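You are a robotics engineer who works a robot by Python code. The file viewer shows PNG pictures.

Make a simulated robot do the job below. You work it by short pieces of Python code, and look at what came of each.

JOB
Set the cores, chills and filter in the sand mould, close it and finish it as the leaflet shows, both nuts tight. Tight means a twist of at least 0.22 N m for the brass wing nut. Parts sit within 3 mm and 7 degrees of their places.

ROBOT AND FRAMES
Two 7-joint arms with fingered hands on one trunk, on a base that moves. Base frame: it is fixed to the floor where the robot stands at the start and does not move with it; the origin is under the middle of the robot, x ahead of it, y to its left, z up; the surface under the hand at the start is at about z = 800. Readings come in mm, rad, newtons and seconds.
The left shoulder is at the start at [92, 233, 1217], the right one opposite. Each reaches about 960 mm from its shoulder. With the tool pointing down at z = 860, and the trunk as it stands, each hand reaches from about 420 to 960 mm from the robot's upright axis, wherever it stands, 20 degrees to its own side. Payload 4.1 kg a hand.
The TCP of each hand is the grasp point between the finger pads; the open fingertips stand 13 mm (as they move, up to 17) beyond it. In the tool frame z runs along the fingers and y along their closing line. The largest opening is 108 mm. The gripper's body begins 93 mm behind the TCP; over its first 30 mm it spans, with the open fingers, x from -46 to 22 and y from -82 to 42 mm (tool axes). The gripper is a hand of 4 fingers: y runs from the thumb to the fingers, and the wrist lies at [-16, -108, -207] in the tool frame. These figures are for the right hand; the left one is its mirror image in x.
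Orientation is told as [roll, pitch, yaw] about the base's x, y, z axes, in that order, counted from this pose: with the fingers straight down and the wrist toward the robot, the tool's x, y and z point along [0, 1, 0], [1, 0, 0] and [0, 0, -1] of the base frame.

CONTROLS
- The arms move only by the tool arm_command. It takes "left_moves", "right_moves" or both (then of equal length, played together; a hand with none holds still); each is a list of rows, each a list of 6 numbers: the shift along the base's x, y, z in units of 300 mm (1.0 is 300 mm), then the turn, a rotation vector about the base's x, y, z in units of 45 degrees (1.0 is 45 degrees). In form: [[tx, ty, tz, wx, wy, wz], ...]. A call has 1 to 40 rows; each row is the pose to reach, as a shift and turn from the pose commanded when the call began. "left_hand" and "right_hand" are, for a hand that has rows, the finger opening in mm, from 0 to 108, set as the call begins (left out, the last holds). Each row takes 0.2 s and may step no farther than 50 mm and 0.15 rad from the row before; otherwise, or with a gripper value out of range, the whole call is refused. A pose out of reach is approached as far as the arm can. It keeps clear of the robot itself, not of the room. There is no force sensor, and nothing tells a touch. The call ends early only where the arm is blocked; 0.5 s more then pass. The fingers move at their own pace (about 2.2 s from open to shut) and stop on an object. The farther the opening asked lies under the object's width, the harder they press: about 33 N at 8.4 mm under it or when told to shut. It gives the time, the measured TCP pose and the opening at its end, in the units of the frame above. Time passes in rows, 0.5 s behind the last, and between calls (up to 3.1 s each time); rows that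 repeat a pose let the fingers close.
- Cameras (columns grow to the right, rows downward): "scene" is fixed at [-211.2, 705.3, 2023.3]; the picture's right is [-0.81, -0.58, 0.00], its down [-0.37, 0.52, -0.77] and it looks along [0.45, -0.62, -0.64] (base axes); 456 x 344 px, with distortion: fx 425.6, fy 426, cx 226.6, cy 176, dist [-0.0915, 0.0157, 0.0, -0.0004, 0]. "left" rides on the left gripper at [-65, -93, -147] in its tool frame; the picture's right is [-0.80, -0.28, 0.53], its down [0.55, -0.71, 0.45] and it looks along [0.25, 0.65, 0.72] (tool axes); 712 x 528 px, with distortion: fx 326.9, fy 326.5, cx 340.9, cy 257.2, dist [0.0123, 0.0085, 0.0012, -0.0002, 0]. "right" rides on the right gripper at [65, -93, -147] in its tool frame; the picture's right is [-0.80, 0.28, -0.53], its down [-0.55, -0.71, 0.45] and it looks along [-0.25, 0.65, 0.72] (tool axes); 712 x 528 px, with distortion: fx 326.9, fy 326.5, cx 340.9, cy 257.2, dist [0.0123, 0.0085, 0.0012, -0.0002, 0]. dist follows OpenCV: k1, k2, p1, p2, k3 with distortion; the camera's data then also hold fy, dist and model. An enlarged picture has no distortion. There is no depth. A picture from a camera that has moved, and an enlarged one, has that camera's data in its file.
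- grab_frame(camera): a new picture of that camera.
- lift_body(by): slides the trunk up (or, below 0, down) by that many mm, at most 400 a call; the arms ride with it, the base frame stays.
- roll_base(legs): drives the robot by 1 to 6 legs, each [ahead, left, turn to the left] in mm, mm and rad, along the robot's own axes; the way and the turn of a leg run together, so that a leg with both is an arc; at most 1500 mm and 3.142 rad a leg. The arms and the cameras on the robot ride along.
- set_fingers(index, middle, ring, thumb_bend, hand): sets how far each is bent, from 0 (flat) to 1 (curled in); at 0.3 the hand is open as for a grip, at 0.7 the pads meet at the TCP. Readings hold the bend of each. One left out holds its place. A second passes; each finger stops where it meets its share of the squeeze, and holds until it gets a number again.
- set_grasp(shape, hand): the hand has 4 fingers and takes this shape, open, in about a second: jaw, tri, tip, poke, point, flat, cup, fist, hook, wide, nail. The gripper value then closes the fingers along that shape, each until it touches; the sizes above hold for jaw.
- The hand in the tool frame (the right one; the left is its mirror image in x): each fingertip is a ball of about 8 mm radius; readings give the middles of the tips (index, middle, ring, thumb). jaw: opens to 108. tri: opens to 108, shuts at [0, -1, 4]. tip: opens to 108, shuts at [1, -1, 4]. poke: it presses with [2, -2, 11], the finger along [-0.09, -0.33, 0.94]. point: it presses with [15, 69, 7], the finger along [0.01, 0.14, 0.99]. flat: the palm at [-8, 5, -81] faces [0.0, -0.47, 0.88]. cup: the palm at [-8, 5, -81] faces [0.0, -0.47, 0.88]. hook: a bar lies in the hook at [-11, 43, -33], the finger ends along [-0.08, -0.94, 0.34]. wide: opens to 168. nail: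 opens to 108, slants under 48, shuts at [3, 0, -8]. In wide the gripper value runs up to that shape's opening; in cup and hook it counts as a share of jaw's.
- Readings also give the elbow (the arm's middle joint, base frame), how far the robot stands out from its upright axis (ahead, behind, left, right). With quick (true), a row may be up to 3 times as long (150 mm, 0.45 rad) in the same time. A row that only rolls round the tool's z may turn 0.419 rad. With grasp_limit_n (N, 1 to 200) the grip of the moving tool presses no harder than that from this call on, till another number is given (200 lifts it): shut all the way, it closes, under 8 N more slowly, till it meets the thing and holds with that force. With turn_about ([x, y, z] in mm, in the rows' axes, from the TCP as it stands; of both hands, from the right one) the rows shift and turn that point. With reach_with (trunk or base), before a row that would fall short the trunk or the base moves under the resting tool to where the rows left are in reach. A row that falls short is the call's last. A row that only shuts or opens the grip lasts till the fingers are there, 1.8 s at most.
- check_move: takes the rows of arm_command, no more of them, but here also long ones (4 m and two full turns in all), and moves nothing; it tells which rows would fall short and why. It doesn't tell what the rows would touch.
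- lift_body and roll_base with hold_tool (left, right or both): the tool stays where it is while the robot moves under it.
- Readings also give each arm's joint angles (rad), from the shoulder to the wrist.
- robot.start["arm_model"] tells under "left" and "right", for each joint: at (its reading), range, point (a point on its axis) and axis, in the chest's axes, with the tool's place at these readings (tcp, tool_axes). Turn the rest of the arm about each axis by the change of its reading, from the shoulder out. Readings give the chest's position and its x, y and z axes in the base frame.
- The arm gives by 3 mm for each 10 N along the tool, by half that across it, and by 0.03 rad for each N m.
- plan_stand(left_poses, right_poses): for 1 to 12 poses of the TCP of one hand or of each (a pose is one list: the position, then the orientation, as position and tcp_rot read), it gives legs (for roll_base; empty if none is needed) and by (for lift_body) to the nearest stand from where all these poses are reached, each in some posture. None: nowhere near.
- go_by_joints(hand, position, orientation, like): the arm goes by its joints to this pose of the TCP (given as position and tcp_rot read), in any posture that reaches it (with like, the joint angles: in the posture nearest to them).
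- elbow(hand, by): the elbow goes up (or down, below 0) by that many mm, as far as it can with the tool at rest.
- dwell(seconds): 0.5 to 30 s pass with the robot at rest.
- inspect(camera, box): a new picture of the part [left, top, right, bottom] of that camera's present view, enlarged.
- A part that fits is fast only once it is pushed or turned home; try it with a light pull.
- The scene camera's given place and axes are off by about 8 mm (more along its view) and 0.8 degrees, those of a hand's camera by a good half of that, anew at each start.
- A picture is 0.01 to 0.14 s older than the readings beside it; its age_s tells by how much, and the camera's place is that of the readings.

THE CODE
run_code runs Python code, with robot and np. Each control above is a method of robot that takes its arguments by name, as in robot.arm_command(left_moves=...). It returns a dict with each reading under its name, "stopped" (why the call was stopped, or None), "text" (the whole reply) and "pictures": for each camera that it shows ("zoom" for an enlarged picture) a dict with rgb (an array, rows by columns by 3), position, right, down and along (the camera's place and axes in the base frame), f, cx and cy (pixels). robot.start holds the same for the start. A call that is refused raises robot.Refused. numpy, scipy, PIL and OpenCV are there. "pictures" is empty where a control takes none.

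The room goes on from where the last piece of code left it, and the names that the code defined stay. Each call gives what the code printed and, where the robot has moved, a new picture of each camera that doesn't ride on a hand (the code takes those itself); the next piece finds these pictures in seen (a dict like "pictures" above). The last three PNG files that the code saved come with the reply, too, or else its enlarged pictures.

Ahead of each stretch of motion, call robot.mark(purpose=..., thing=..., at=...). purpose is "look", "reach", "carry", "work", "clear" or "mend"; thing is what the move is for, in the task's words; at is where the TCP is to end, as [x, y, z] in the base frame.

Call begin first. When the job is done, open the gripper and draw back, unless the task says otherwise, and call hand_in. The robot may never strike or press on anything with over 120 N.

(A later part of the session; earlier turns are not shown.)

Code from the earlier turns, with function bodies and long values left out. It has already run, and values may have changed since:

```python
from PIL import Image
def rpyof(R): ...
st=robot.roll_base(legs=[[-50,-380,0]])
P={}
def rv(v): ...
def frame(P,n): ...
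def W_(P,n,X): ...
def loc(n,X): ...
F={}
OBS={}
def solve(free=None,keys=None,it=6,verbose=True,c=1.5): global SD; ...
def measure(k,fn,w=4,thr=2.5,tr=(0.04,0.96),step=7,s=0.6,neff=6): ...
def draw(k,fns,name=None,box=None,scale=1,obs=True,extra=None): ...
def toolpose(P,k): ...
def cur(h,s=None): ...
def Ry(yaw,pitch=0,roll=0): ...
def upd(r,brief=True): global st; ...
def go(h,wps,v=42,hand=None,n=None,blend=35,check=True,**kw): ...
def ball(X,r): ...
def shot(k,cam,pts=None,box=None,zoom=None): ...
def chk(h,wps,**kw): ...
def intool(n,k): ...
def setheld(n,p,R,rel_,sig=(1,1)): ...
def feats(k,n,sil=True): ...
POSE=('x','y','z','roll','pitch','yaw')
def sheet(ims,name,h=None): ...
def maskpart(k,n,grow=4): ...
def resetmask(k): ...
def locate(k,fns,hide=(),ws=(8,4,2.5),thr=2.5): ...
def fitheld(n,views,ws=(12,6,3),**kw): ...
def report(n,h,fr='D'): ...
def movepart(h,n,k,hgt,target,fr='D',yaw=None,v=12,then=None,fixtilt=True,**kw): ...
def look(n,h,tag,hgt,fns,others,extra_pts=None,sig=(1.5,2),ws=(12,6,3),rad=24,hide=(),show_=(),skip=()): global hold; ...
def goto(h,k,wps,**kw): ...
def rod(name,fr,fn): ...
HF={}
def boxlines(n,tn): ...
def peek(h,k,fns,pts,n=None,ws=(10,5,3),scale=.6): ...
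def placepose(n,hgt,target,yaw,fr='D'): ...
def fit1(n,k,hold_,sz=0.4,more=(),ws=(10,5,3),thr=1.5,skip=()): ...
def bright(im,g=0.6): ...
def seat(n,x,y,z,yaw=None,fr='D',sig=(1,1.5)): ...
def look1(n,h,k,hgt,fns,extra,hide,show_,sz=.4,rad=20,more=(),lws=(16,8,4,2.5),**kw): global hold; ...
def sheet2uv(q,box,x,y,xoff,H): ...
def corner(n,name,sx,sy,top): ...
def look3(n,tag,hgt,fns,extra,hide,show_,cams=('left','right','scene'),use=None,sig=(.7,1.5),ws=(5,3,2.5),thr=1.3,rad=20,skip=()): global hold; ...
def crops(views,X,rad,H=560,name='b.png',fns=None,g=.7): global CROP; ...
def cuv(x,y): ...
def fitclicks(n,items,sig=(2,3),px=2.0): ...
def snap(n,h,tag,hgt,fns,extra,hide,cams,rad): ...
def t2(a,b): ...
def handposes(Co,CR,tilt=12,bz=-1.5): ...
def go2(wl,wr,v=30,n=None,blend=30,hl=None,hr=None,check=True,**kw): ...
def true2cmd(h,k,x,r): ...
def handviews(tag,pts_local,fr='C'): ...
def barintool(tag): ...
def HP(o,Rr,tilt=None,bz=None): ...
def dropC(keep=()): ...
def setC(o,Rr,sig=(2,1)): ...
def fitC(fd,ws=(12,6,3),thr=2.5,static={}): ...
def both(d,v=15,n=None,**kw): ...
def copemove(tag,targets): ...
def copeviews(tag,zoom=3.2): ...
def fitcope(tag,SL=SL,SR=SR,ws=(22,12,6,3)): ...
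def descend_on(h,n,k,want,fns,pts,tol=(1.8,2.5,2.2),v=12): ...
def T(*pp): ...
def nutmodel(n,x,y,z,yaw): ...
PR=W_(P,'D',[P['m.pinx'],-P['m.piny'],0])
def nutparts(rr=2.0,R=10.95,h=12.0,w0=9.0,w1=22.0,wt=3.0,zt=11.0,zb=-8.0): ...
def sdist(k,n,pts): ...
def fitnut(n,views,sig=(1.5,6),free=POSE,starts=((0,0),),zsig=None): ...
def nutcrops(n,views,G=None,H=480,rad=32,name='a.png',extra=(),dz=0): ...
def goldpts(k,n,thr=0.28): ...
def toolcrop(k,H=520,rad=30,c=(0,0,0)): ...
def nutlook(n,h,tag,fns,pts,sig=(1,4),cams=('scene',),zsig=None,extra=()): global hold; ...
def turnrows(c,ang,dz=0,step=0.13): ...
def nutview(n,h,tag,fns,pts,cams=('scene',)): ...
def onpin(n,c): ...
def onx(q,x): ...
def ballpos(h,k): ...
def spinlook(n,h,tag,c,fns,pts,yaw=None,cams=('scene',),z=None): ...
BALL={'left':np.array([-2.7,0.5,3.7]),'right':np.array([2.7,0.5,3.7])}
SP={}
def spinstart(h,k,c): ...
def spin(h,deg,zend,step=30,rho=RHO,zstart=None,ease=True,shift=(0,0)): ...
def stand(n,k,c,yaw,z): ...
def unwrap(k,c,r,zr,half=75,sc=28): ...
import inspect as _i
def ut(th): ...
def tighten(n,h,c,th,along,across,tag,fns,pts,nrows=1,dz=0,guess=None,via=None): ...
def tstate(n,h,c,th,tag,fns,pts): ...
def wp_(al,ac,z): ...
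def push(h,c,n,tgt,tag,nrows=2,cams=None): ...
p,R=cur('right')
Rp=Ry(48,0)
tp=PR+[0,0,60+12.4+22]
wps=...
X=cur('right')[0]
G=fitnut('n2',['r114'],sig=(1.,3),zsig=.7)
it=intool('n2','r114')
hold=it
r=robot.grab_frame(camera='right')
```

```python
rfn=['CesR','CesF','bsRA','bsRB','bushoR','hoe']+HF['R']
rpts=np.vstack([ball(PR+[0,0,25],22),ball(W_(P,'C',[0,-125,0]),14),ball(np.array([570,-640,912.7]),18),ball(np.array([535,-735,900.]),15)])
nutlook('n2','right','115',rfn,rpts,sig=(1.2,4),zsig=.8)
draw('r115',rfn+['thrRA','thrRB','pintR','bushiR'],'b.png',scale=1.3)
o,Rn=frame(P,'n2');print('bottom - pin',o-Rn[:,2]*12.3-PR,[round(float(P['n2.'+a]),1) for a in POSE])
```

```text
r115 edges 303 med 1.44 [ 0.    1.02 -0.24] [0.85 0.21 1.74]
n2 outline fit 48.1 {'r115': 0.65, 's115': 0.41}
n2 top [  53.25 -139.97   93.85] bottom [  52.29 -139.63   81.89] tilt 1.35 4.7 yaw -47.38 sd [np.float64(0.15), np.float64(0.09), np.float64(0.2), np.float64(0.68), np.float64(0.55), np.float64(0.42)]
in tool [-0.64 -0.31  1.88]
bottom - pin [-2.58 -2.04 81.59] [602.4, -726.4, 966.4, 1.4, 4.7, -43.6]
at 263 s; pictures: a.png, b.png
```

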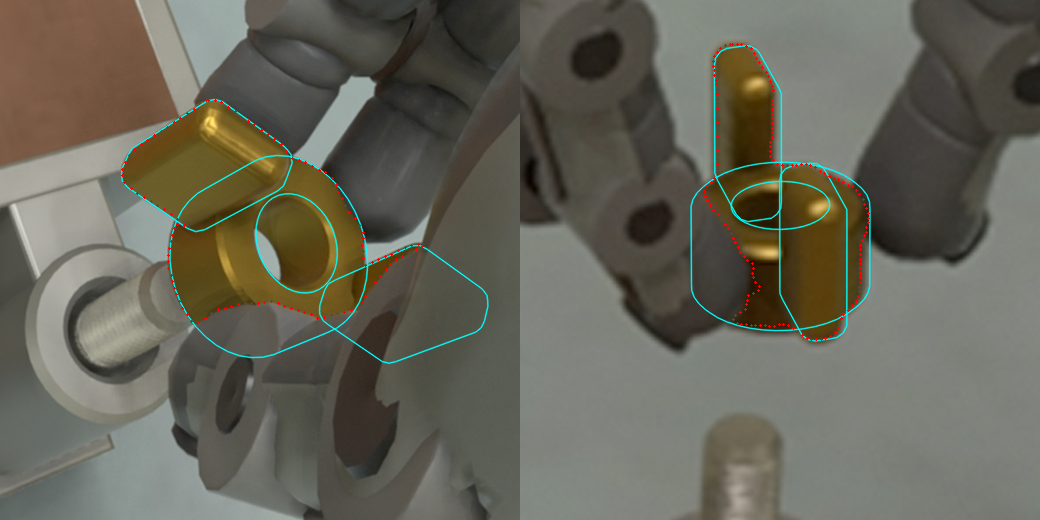

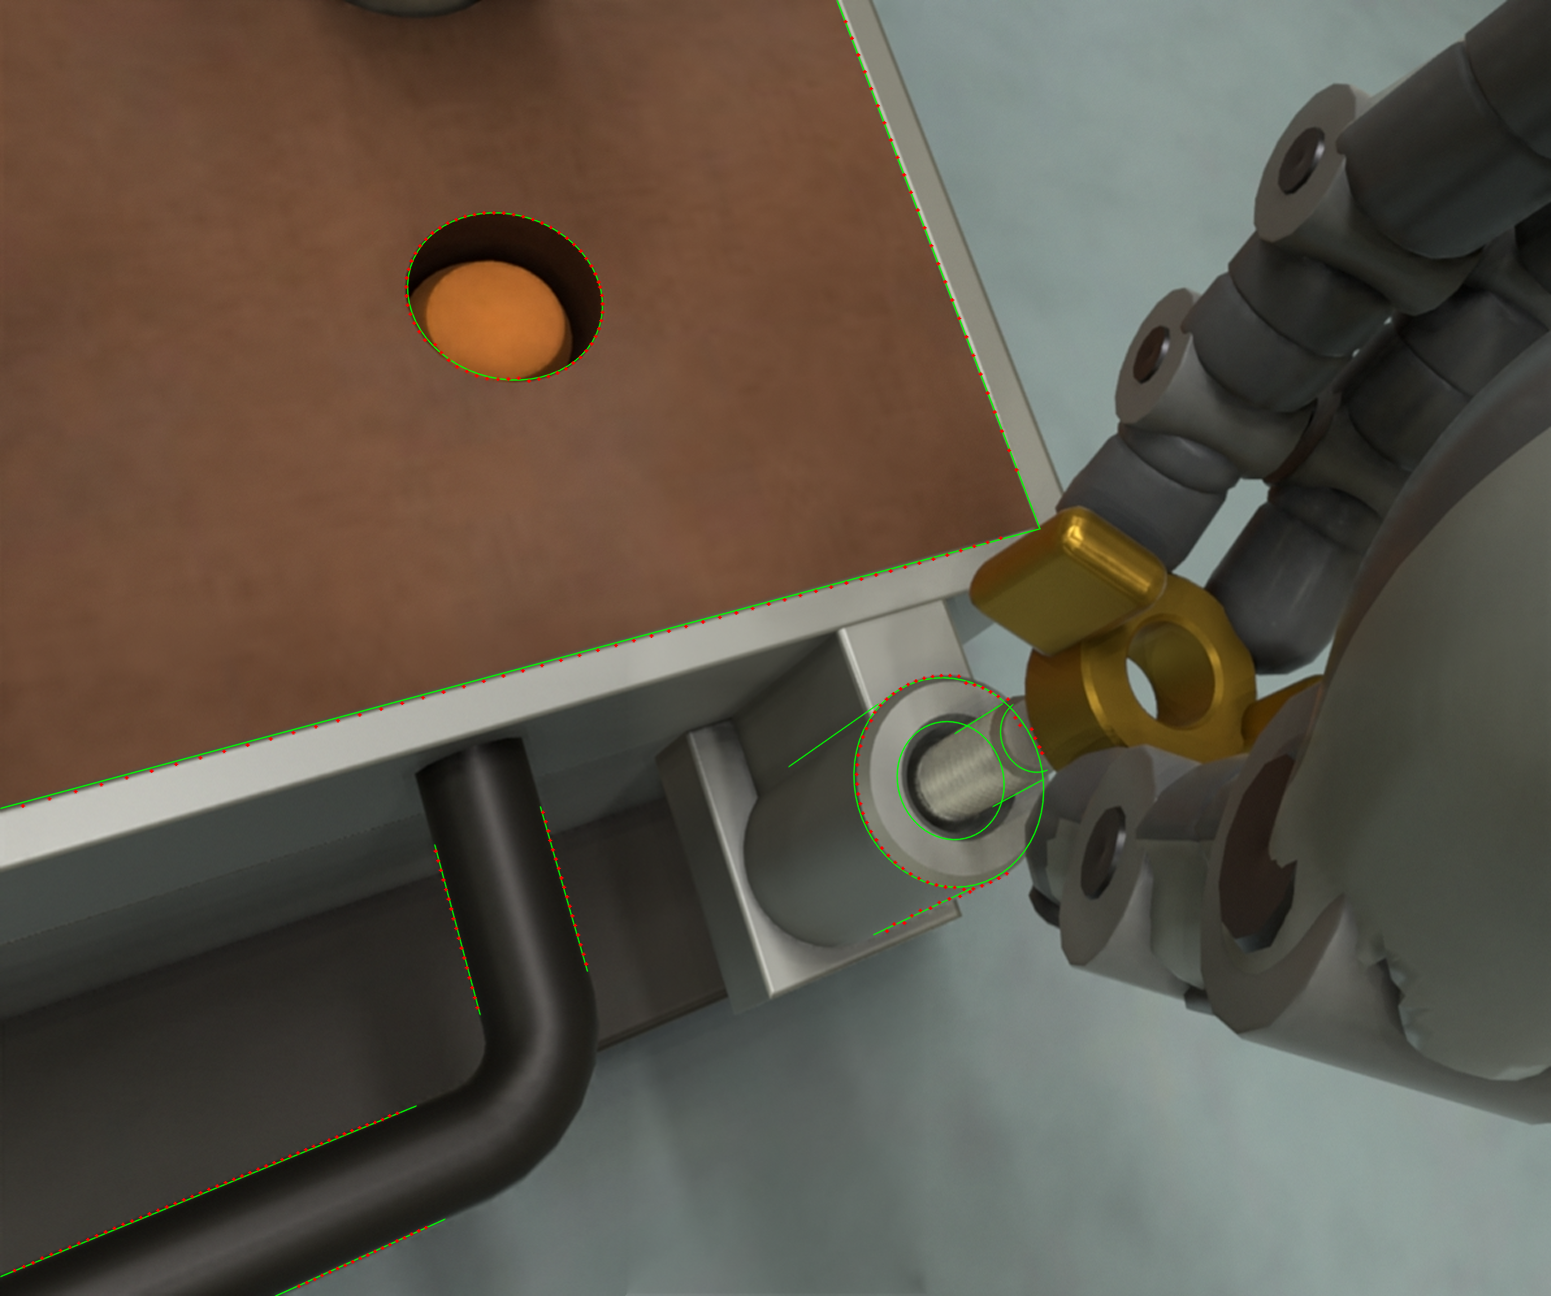

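```python
robot.mark(purpose='carry',thing='second wing nut onto the right pin',at=(PR+[0,0,77]).tolist())
movepart('right','n2','r115',12.3,loc('D',PR+[0.35,0.25,63.5]),v=10)
nutlook('n2','right','116',rfn,rpts,sig=(1.0,3),zsig=.8,extra=['thrRA','thrRB','pintR','bushiR','bushoR'])
o,Rn=frame(P,'n2');print('bottom - pin',o-Rn[:,2]*12.3-PR,[round(float(P['n2.'+a]),1) for a in POSE],st['right_fingertips'],st['right_gripper_width'])
```

```text
shift [  1.77   2.62 -18.09] turn [-1.35 -4.7   0.  ]
right joints allow a turn about the tool's z of: [2.094, -2.967]
r116 edges 291 med 2.2 [ 0.41 -0.83  0.44] [ 0.25 -0.17  3.57]
n2 outline fit 48.1 {'r116': 0.68, 's116': 0.39}
n2 top [  55.55 -135.04   76.66] bottom [  55.56 -135.02   64.66] tilt 0.1 -0.04 yaw -47.66 sd [np.float64(0.14), np.float64(0.08), np.float64(0.16), np.float64(0.65), np.float64(0.51), np.float64(0.43)]
in tool [-0.69 -0.06  2.46]
bottom - pin [ 0.4   2.77 64.36] [604.3, -721.4, 949.2, 0.1, -0.0, -43.9] [[10.4, 13.9, 4.0], [-8.7, 13.2, 4.3], [-27.3, -8.0, -61.5], [-1.0, -18.9, 2.4]] 15.4
at 265 s; pictures: scene, a.png
```

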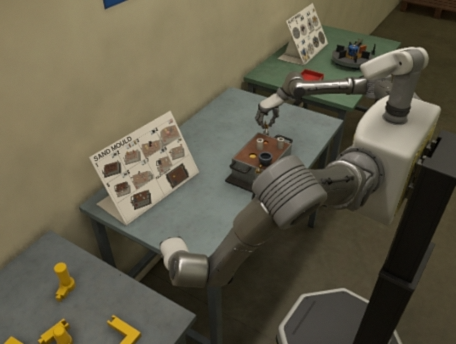

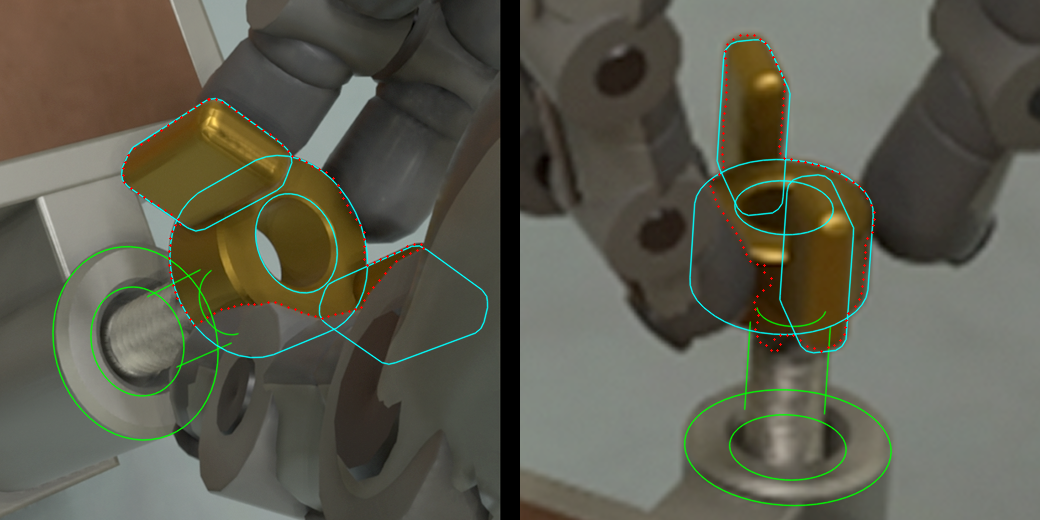

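```python
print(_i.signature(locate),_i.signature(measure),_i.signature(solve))
rloc=['bushoR','bushiR','bsRA','bsRB','thrRA','thrRB','CesR']
def nutlook2(n,tag,sig=(1.0,3),zsig=.8,new=True,fns=None):
    global hold
    k='r'+tag;fns=fns or rloc
    if new:
        X=PR+[0,0,55];shot(k,'right',pts=np.vstack([ball(X,34),ball(PR+[0,0,28],20)]),zoom=6);shot('s'+tag,'scene',pts=ball(X,48),zoom=5.5)
    locate(k,fns,ws=(16,9,5,3));setheld(n,*toolpose(P,k),hold);G=fitnut(n,[k],sig=sig,zsig=zsig);hold=intool(n,k)
    o,Rn=frame(P,n);print('right only: bottom - pin',o-Rn[:,2]*12.3-PR,'roll pitch yaw',[round(float(P[n+'.'+a]),1) for a in POSE[3:]],'in tool',hold[0])
    nutcrops(n,[k,'s'+tag],G,extra=['thrRA','thrRB','pintR','bushiR','bushoR'],dz=-12,H=600)
nutlook2('n2','117')
```

```text
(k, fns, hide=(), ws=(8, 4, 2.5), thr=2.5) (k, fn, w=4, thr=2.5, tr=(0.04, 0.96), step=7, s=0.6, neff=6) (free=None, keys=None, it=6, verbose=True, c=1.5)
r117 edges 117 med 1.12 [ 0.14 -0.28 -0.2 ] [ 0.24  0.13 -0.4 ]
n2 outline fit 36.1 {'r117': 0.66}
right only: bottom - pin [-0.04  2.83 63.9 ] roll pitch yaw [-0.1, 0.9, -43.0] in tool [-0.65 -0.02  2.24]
at 265 s; pictures: a.png
```

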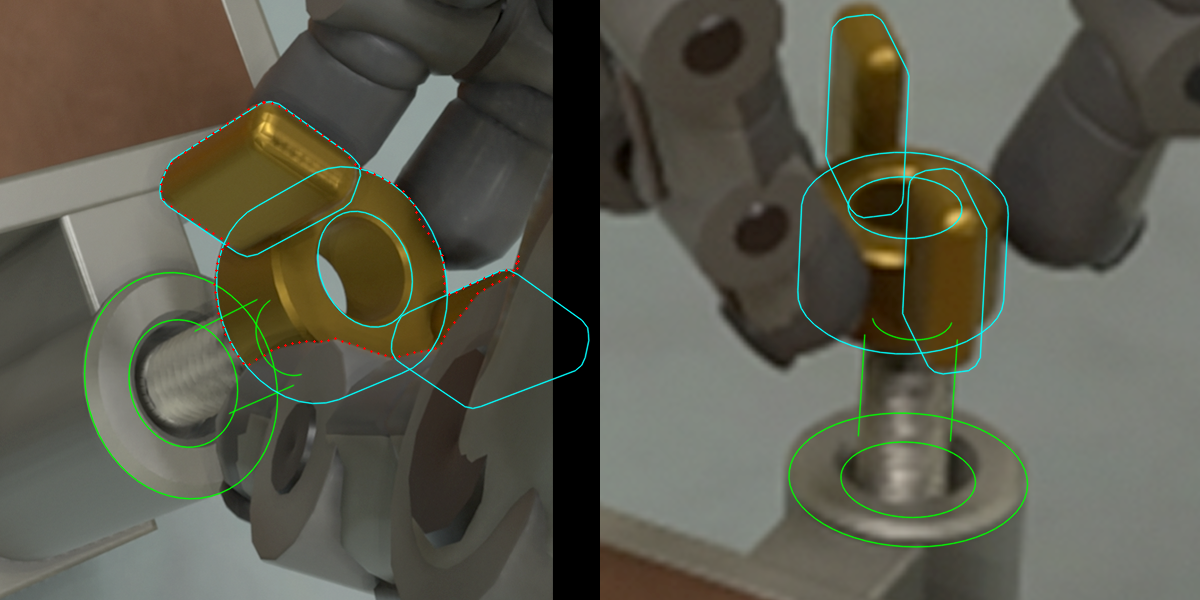

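```python
upd(robot.arm_command(right_moves=[np.r_[np.array([-0.15,-2.6,-2.5])/300,0,0,0].tolist()]))
nutlook2('n2','118');print(st['right_fingertips'])
```

```text
right joints allow a turn about the tool's z of: [2.094, -2.967]
r118 edges 79 med 1.03 [ 0.99 -0.06 -1.79] [ 1.51  0.25 -0.11]
n2 outline fit 30.5 {'r118': 0.69}
right only: bottom - pin [ 2.19  0.48 59.72] roll pitch yaw [0.6, 0.7, -43.3] in tool [-0.63 -0.1   2.31]
[[10.4, 13.9, 4.0], [-8.7, 13.2, 4.3], [-27.3, -8.0, -61.5], [-1.0, -18.9, 2.4]]
at 266 s; pictures: scene, a.png
```

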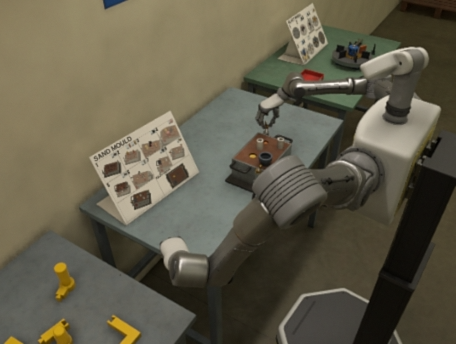

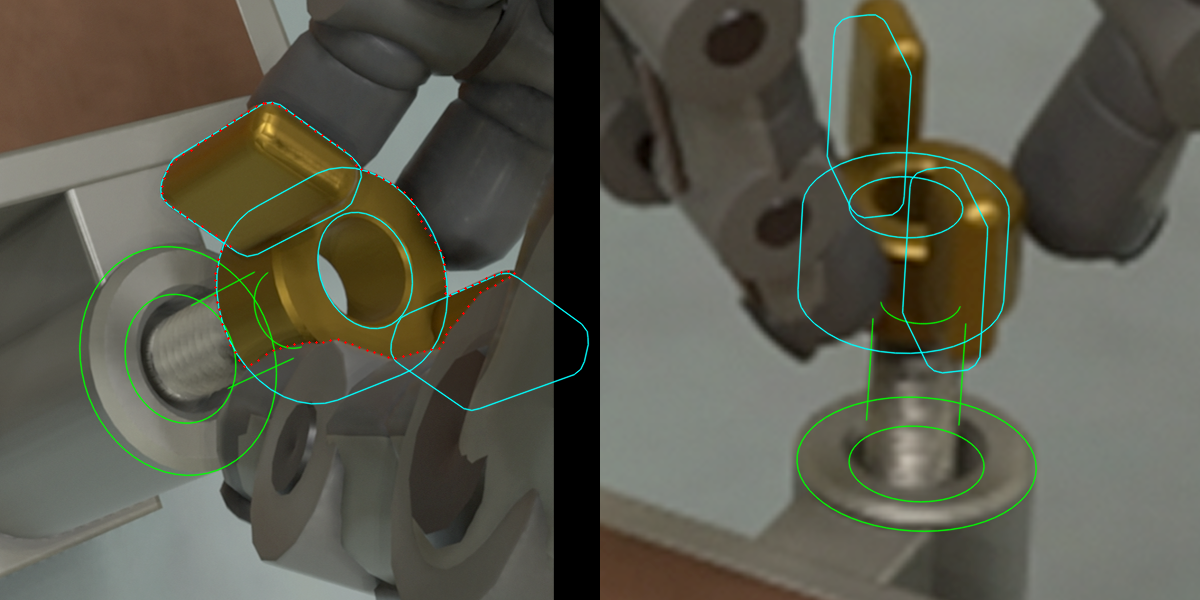

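```python
print([q for q in P if 'r118' in q],[round(float(P[q]),2) for q in P if 'r118' in q],[round(float(P[q]),2) for q in P if 'r117' in q])
for kk in list(OBS):
    if kk[0]=='r118': OBS.pop(kk)
for q in [q for q in P if 'r118' in q]: P[q]=P[q.replace('r118','r117')]
print(toolpose(P,'r118')[0]-toolpose(P,'r117')[0])
locate('r118',['bushoR','bsRA','bsRB','CesR'],ws=(9,5,3));setheld('n2',*toolpose(P,'r118'),hold);G=fitnut('n2',['r118','s118'],sig=(1,3),zsig=.8)
o,Rn=frame(P,'n2');print('bottom - pin',o-Rn[:,2]*12.3-PR,[round(float(P['n2.'+a]),1) for a in POSE[3:]])
nutcrops('n2',['r118','s118'],G,extra=['thrRA','thrRB','pintR','bushiR','bushoR'],dz=-12,H=600)
```

```text
['vr118.tx', 'vr118.rx', 'vr118.ty', 'vr118.ry', 'vr118.tz', 'vr118.rz'] [0.99, 1.51, -0.06, 0.25, -1.79, -0.11] [0.14, 0.24, -0.28, 0.13, -0.2, -0.4]
[ 1.43 -2.89 -2.54]
r118 edges 80 med 0.37 [ 0.15  0.03 -1.96] [ 0.83  1.27 -0.05]
n2 outline fit 54.6 {'r118': 0.64, 's118': 0.4}
bottom - pin [ 0.05 -0.15 61.06] [-0.5, 0.3, -43.6]
at 266 s; pictures: a.png
```

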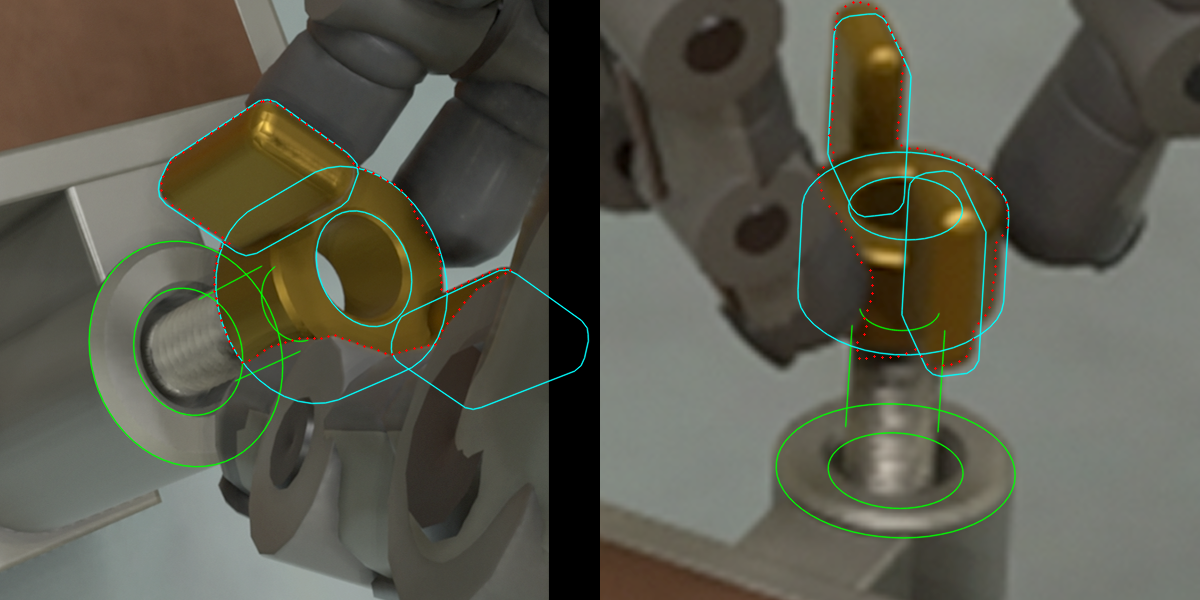

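```python
def nutlook3(n,tag,prev,d,fns=['bushoR','bsRA','bsRB','CesR'],sig=(1,3),zsig=1.):
    """new views; start the hand's pose at the last one plus the commanded shift d"""
    global hold
    k='r'+tag;X=PR+[0,0,55];shot(k,'right',pts=np.vstack([ball(X,34),ball(PR+[0,0,28],20)]),zoom=6);shot('s'+tag,'scene',pts=ball(X,48),zoom=5.5)
    for q in [q for q in P if q.startswith('v'+k+'.')]: P[q]=P[q.replace(k,prev)]
    locate(k,fns,ws=(14,9,5,3));print('tool moved',toolpose(P,k)[0]-toolpose(P,prev)[0],'asked',d)
    setheld(n,*toolpose(P,k),hold);G=fitnut(n,[k,'s'+tag],sig=sig,zsig=zsig);hold=intool(n,k)
    o,Rn=frame(P,n);print('bottom - pin',o-Rn[:,2]*12.3-PR,'roll pitch yaw',[round(float(P[n+'.'+a]),1) for a in POSE[3:]],'in tool',hold[0],st['right_fingertips'],st['right_gripper_width'])
    nutcrops(n,[k,'s'+tag],G,extra=['bushoR'],dz=-6,H=600)
hold=intool('n2','r118')
robot.mark(purpose='carry',thing='second wing nut down the right pin',at=(cur('right')[0]+[0,0,-15]).tolist())
upd(robot.arm_command(right_moves=[[0,0,z/300,0,0,0] for z in (-3.5,-8)]))
nutlook3('n2','119','r118',[0,0,-8])
```

```text
right joints allow a turn about the tool's z of: [2.094, -2.967]
r119 edges 64 med 0.46 [-0.07  0.38 -2.45] [1.62 1.76 0.39]
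tool moved [-0.45  0.6  -8.12] asked [0, 0, -8]
n2 outline fit 51.9 {'r119': 0.65, 's119': 0.44}
bottom - pin [-0.45  0.53 52.94] roll pitch yaw [-0.2, 0.4, -43.4] in tool [-0.09 -1.15  0.56] [[10.4, 13.9, 4.0], [-8.7, 13.2, 4.3], [-27.3, -8.0, -61.5], [-1.0, -18.9, 2.4]] 15.4
at 266 s; pictures: scene, a.png
```

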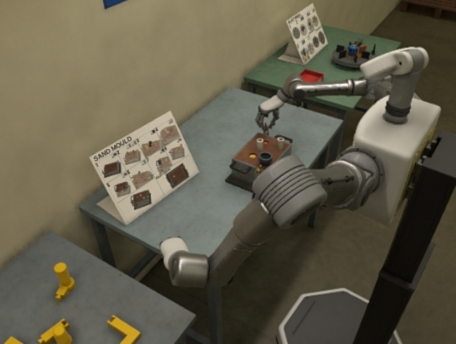

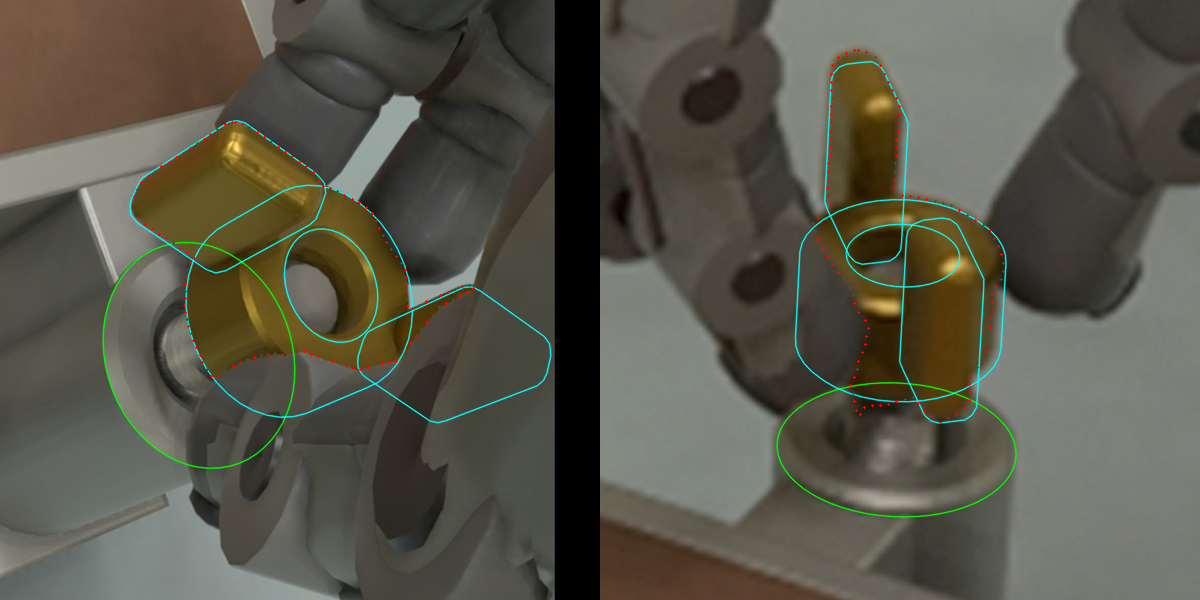

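```python
upd(robot.arm_command(right_moves=[[0.2/300,-0.2/300,z/300,0,0,0] for z in (-4.5,-8.5)]))
nutlook3('n2','120','r119',[0,0,-8.5],fns=['bushoR','bsRA','bsRB','CesR'])
print(cur('right')[0],rpyof(cur('right')[1]))
```

```text
right joints allow a turn about the tool's z of: [4.189, -2.967]
r120 edges 35 med 0.36 [-0.54  0.23 -1.68] [0.57 1.79 0.34]
tool moved [-1.28 -1.07 -7.65] asked [0, 0, -8.5]
n2 outline fit 60.5 {'r120': 0.62, 's120': 0.29}
bottom - pin [-1.73 -0.09 45.46] roll pitch yaw [0.3, 1.9, -42.4] in tool [-0.11 -0.68  0.42] [[10.4, 13.9, 4.0], [-8.7, 13.2, 4.3], [-27.3, -8.0, -61.5], [-0.8, -17.5, 3.9]] 15.5
[ 604.  -724.3  932.7] [-0.08 -0.04  0.83]
at 267 s; pictures: scene, a.png
```

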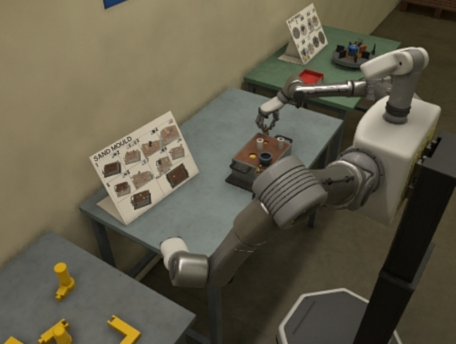

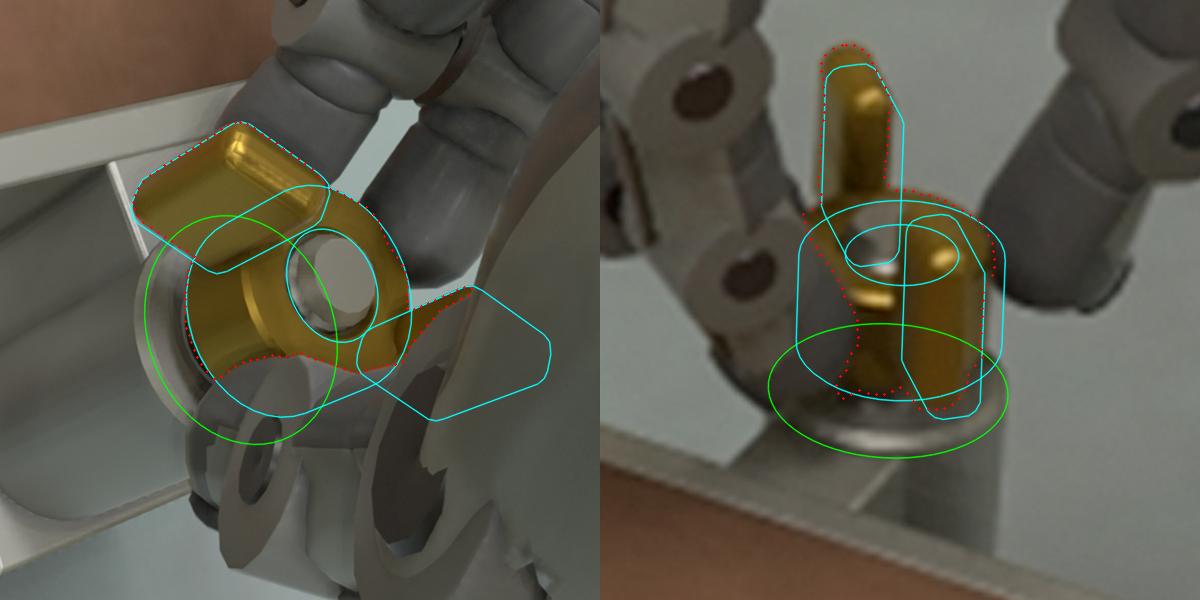

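```python
p,R=cur('right');c=R@np.array([-0.6,-0.1,0]);c[2]=0
rows=turnrows(c,-80,dz=-0.8);print(len(rows),robot.check_move(right_moves=rows)['text'].split('\n')[0])
robot.mark(purpose='work',thing='second wing nut: start it on the thread',at=(p+[0,0,-1]).tolist())
upd(robot.arm_command(right_moves=rows))
print(cur('right')[0],rpyof(cur('right')[1]),st['right_fingertips'],st['right_gripper_width'],st['stopped'],st['right_joint angles'],st['right_elbow'])
r=robot.grab_frame(camera='right');Image.fromarray(r['pictures']['right']['rgb']).save('b.png')
X=PR+[0,0,55];shot('r121','right',pts=np.vstack([ball(X,34),ball(PR+[0,0,28],20)]),zoom=6);shot('s121','scene',pts=ball(X,48),zoom=5.5)
onpin('n2',PR);P['n2.z']=PR[2]+58.5;sc=[]
for y in np.arange(-140,-30,3.):
    P['n2.yaw']=y;sc.append((round(float(sum(np.mean(np.clip(sdist(k,'n2',goldpts(k,'n2')),0,3)) for k in ('r121','s121'))),2),y))
P['n2.yaw']=min(sc)[1];print(sorted(sc)[:3]);G=fitnut('n2',['s121'],sig=(.4,1.5),zsig=1.5);print([round(float(P['n2.'+a]),1) for a in POSE],P['n2.z']-12.3-PR[2])
nutcrops('n2',['r121','s121'],G,extra=['bushoR'],dz=-6,H=600)
```

```text
13 every row is in reach
right joints allow a turn about the tool's z of: [0.698, -4.189]
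[ 606.5 -723.1  930.3] [-0.08 -0.04 -0.56] [[9.4, 12.3, 3.9], [-9.1, 15.1, 4.6], [-27.3, -8.0, -61.5], [-0.8, -17.5, 3.9]] 15.7 None [0.524, 0.733, -0.653, 1.819, 0.216, -1.628, 1.267] [225.8, -839.9, 1057.9]
[(0.32, np.float64(-92.0)), (0.36, np.float64(-89.0)), (0.41, np.float64(-95.0))]
n2 outline fit 26.5 {'s121': 0.4}
[604.2, -723.9, 931.2, -0.6, 1.6, -89.6] 46.31159168479098
at 270 s; pictures: scene, b.png, a.png
```

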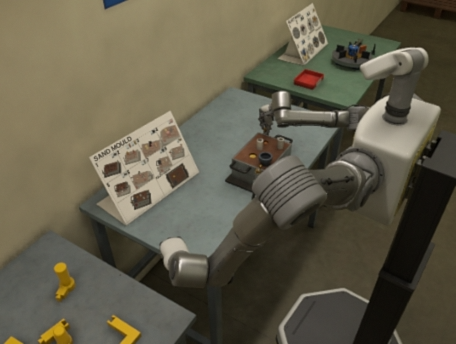

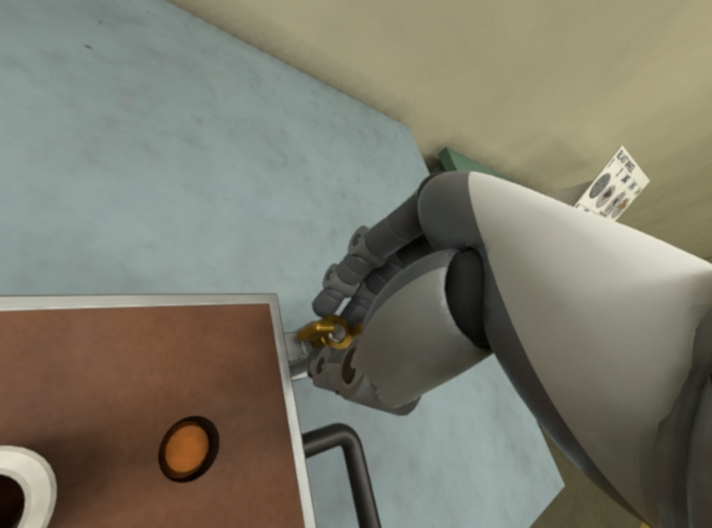

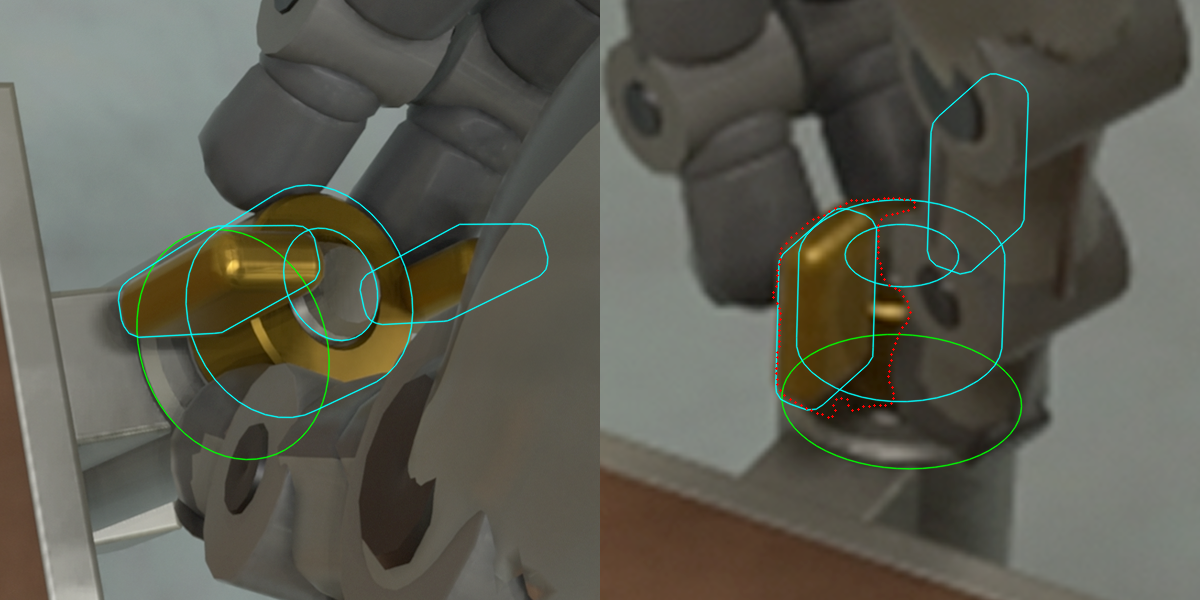

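```python
BALL['right']=np.array([2.7,0.5,3.7]);Rs3=Ry(88,-18);HUB2=PR[2]+58.6
ph=np.radians(150);bT=np.array([PR[0]+19*np.cos(ph),PR[1]+19*np.sin(ph),HUB2+45]);pT=bT-Rs3@BALL['right']
p,R=cur('right');wps=[(p+[0,0,30],R),(p+[0,0,45],rv([0,0,np.radians(8)])@R),(pT,Rs3)]
print(chk('right',wps+[(pT+[0,0,-40],Rs3),(pT+[35,-10,-44],Rs3),(pT+[15,-30,-44],Rs3),(pT+[15,10,-44],Rs3)]))
robot.mark(purpose='clear',thing='second wing nut',at=(p+[0,0,30]).tolist())
upd(robot.arm_command(right_moves=[[0,0,0,0,0,0]],right_hand=36,grasp_limit_n=200));print(st['right_gripper_width'],st['right_fingertips'])
robot.mark(purpose='reach',thing='second wing nut: finger to the wing',at=pT.tolist())
go('right',wps,v=25,blend=8)
upd(robot.set_grasp(shape='poke',hand='right'))
print(cur('right')[0],rpyof(cur('right')[1]),st['right_fingertips'],st['right_bend'],st['stopped'],st['right_joint angles'],st['right_elbow'])
r=robot.grab_frame(camera='right');Image.fromarray(r['pictures']['right']['rgb']).save('b.png')
```

```text
every row is in reach
right joints allow a turn about the tool's z of: [0.698, -4.189]
35.9 [[9.0, 24.9, 3.4], [-8.4, 25.2, 3.8], [-26.8, -8.1, -59.7], [-2.0, -27.0, 2.9]]
right joints allow a turn about the tool's z of: [3.84, -1.92]
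[ 589.4 -716.4  980.1] [ 0.01 -0.31  1.53] [[1.7, 5.0, 5.3], [-10.1, -4.0, -47.5], [-27.3, -8.1, -53.7], [6.8, -0.6, -42.1]] [0.67, 0.91, 0.92, 1.0] None [0.719, 0.956, -0.464, 1.297, 2.025, -1.447, -1.297] [257.7, -892.1, 1160.0]
at 278 s; pictures: scene, b.png
```

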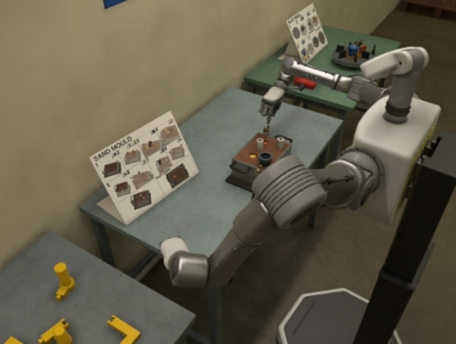

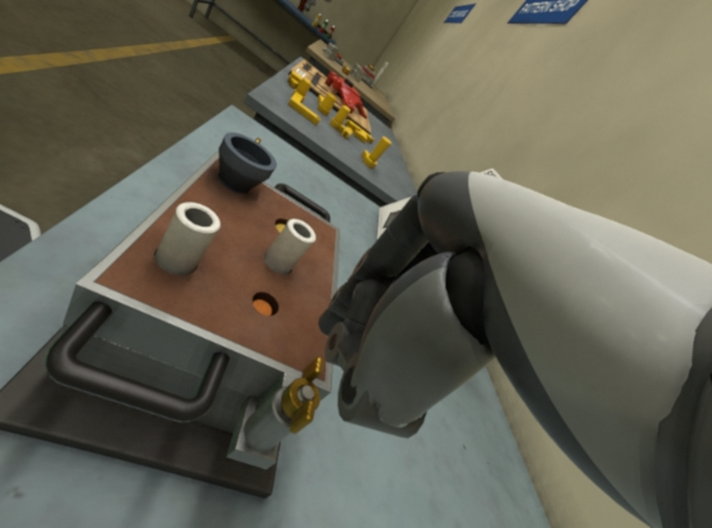

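```python
rfn=['CesR','bsRA','bsRB','hoe']+HF['R']
rpts=np.vstack([ball(PR+[0,0,20],20),ball(np.array([570,-660,912.7]),18),ball(np.array([545,-740,900.]),15)])
vs=spinlook('n2','right','122',PR,rfn,rpts,yaw=89,z=HUB2)
draw('r122',rfn+['bushoR'],'b.png',scale=1.0);print(toolpose(P,'r122')[0],cur('right')[0],[round(float(P['n2.'+a]),1) for a in POSE])
```

```text
r122 edges 252 med 1.3 [ 0.01  1.3  -0.74] [ 2.65 -0.37 -0.09]
n2 outline fit 23.6 {'r122': 0.94, 's122': 0.41}
base above drag 46.32 wing angle 87.3 | ball rho 18.9 phi 149.7 above hub 45.5 trails by 62.4
[ 590.32 -716.31  979.68] [ 589.4 -716.4  980.1] [603.8, -723.9, 930.9, -1.9, 0.4, 87.3]
at 278 s; pictures: a.png, b.png
```

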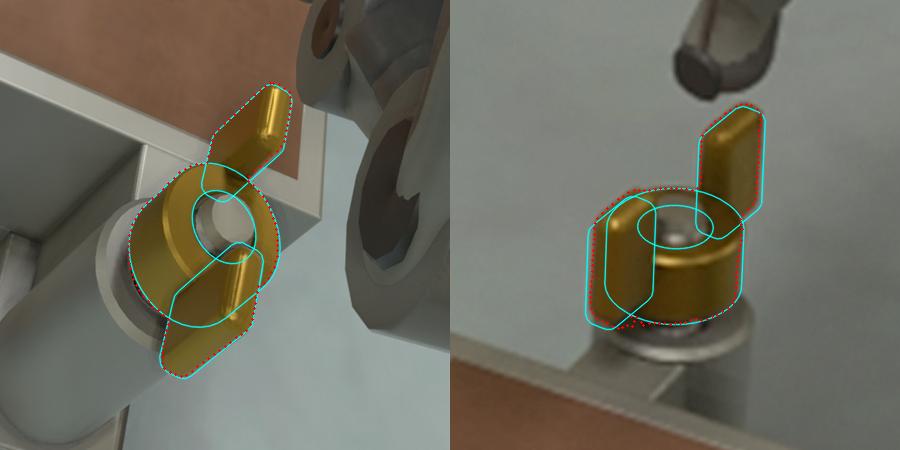

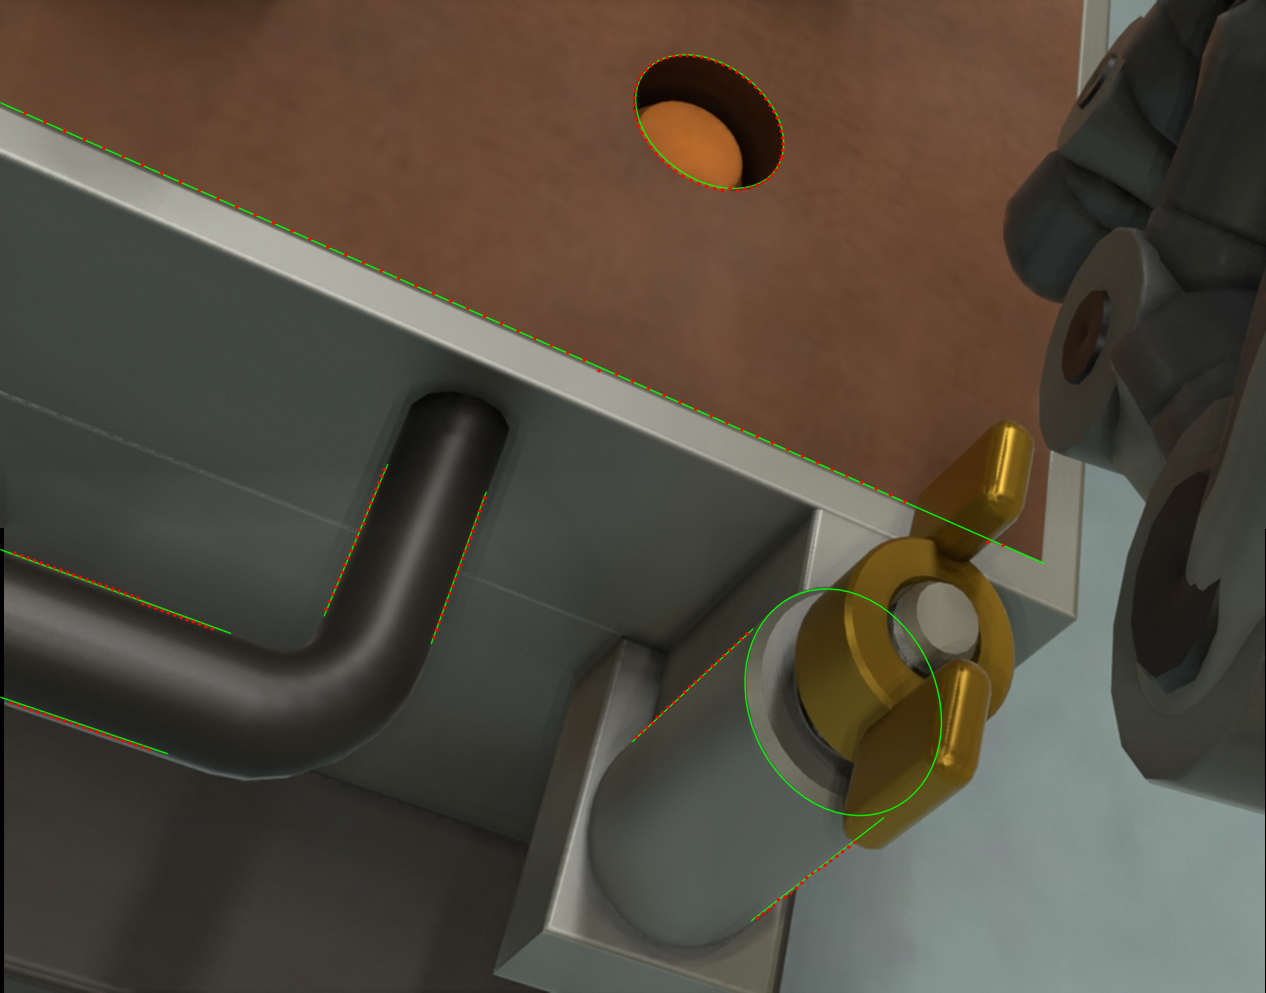

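```python
spinstart('right','r122',PR);b0=SP['right'].copy();zh=P['n2.z']-PR[2]
ph=np.radians(147);b1=np.array([20*np.cos(ph),20*np.sin(ph),zh+6.8]);d=b1-b0;p=cur('right')[0].copy()
robot.mark(purpose='reach',thing='second wing nut: finger to the wing',at=(p+d).tolist())
upd(robot.arm_command(right_moves=[np.r_[d*[1,1,f]/300,0,0,0].tolist() for f in (.35,.75,1)]));SP['right']=b1
print('moved',cur('right')[0]-p,'asked',d,st['right_fingertips'][0])
vs=spinlook('n2','right','123',PR,rfn,rpts,yaw=87.3,z=P['n2.z']);print(ballpos('right','r123')-PR,b1)
```

```text
right joints allow a turn about the tool's z of: [3.84, -1.92]
moved [  1.1   2.1 -38.6] asked [ -0.49   1.38 -38.65] [2.8, 0.0, 3.2]
r123 edges 250 med 1.11 [-0.15  0.23 -0.11] [ 1.3   0.28 -0.29]
n2 outline fit 80.0 {'r123': 0.45, 's123': 0.45}
base above drag 46.34 wing angle 89.2 | ball rho 20.7 phi 145.5 above hub 7.6 trails by 56.3
[-17.09  11.76  65.94] [-16.77  10.89  65.12]
at 279 s; pictures: scene, a.png
```

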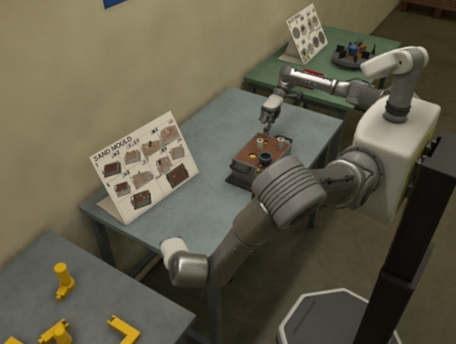

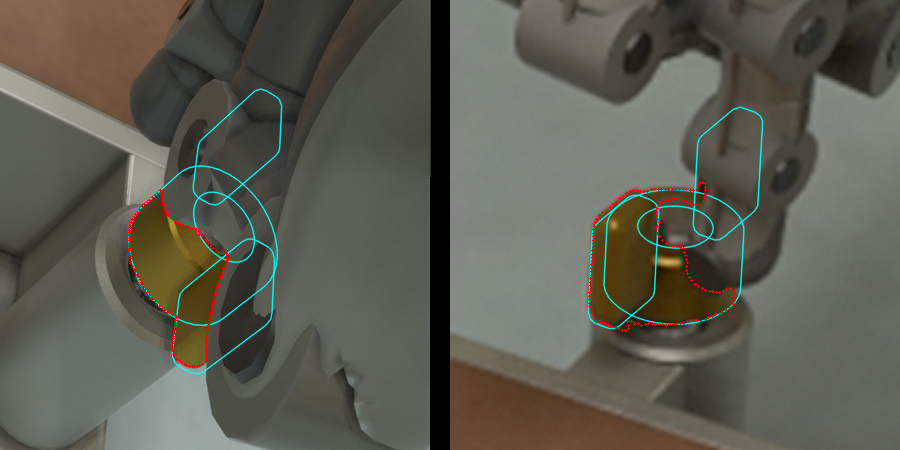

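```python
b1=ballpos('right','r123')-PR;SP['right']=b1.copy();OFF=cur('right')[0]-b1;TIP0=np.array(st['right_fingertips'][0])
def lagnow():
    lag=OFF+SP['right']-cur('right')[0];fl=cur('right')[1]@(np.array(st['right_fingertips'][0])-TIP0);bb=SP['right']-lag+fl
    th=np.degrees(np.arctan2(bb[1],bb[0])-np.arcsin(11/np.hypot(*bb[:2])));u,t=ut(th)
    print('wing by finger %.1f | ball along %.1f | arm lag along %.1f across %.1f z %.1f | finger flex across %.1f along %.1f'%(th,bb@u,lag@u,lag@t,lag[2],-fl@t,-fl@u),st['stopped'])
robot.mark(purpose='work',thing='second wing nut: spin it down',at=(cur('right')[0]+[13,8,-2.5]).tolist())
spin('right',400,b1[2]-2.6,step=30,rho=20,zstart=b1[2]-1.0);lagnow()
vs=spinlook('n2','right','124',PR,rfn,rpts,yaw=86,z=P['n2.z']-1.5)
```

```text
right joints allow a turn about the tool's z of: [3.84, -1.745]
commanded phi 105.5 tip [2.4, 5.1, 4.9]
wing by finger 77.0 | ball along 21.8 | arm lag along 1.1 across 0.8 z 0.7 | finger flex across 0.6 along -5.4 None
r124 edges 254 med 1.05 [-0.5   0.62 -0.46] [-1.67 -0.47 -1.54]
n2 outline fit 60.3 {'r124': 0.66, 's124': 0.26}
base above drag 44.82 wing angle 76.9 | ball rho 19.6 phi 107.6 above hub 5.9 trails by 30.8
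at 282 s; pictures: scene, a.png
```

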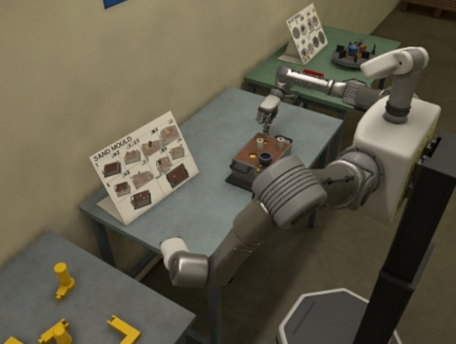

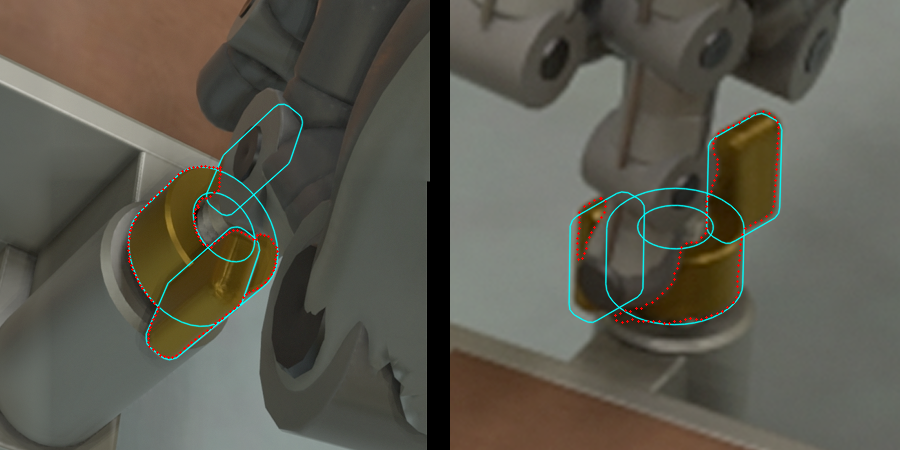

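```python
robot.mark(purpose='work',thing='second wing nut: spin it down',at=(cur('right')[0]+[-13,-24,-2.6]).tolist())
spin('right',625,SP['right'][2]-2.6,step=30,rho=19.5);lagnow()
vs=spinlook('n2','right','125',PR,rfn,rpts,yaw=175,z=P['n2.z']-2.6)
```

```text
right joints allow a turn about the tool's z of: [4.014, -1.745]
commanded phi -159.5 tip [2.9, -2.9, 2.3]
wing by finger -180.1 | ball along 19.8 | arm lag along -1.3 across 1.1 z -0.4 | finger flex across 3.0 along -0.2 None
r125 edges 254 med 1.09 [-0.14  0.33 -1.04] [-2.35  0.27 -1.61]
n2 outline fit 42.6 {'r125': 0.53, 's125': 0.55}
base above drag 42.32 wing angle 174.4 | ball rho 19.9 phi -161.5 above hub 5.3 trails by 24.1
at 288 s; pictures: scene, a.png
```

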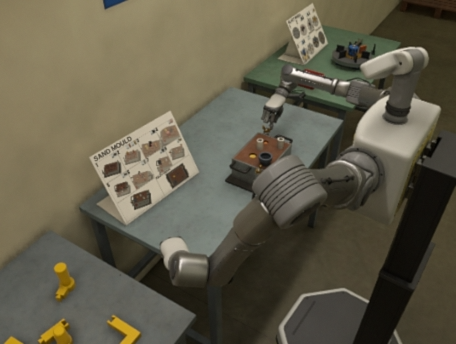

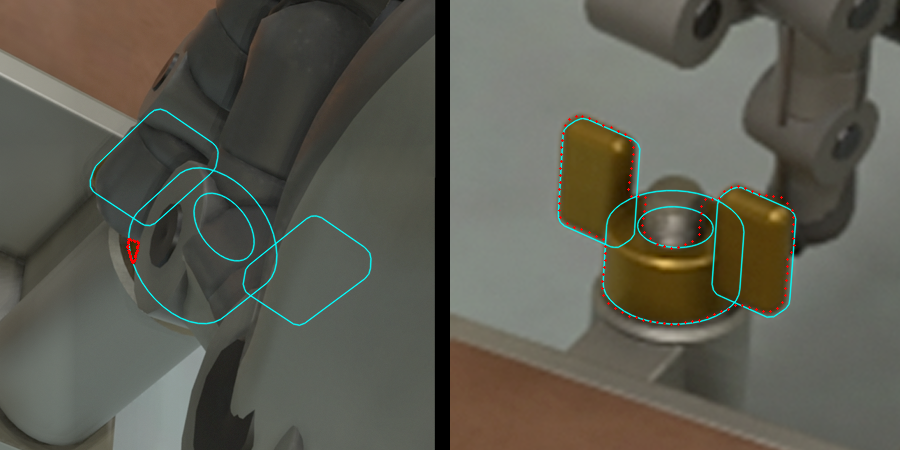

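```python
robot.mark(purpose='work',thing='second wing nut: run it to the seat',at=(cur('right')[0]+[2,18,0]).tolist())
spin('right',55,SP['right'][2],step=20,rho=20,ease=False);lagnow()
vs=spinlook('n2','right','126',PR,rfn,rpts,yaw=120,z=P['n2.z']-.2)
```

```text
right joints allow a turn about the tool's z of: [3.84, -1.92]
commanded phi 145.5 tip [2.9, -2.9, 2.3]
wing by finger 120.6 | ball along 17.1 | arm lag along -1.5 across 0.9 z 0.1 | finger flex across 1.7 along 2.5 None
r126 edges 248 med 1.58 [ 0.15  0.77 -0.6 ] [ 0.41  0.47 -0.77]
n2 outline fit 75.3 {'r126': 0.52, 's126': 0.42}
base above drag 41.92 wing angle 120.7 | ball rho 20.8 phi 149.5 above hub 6.5 trails by 28.8
at 289 s; pictures: scene, a.png
```

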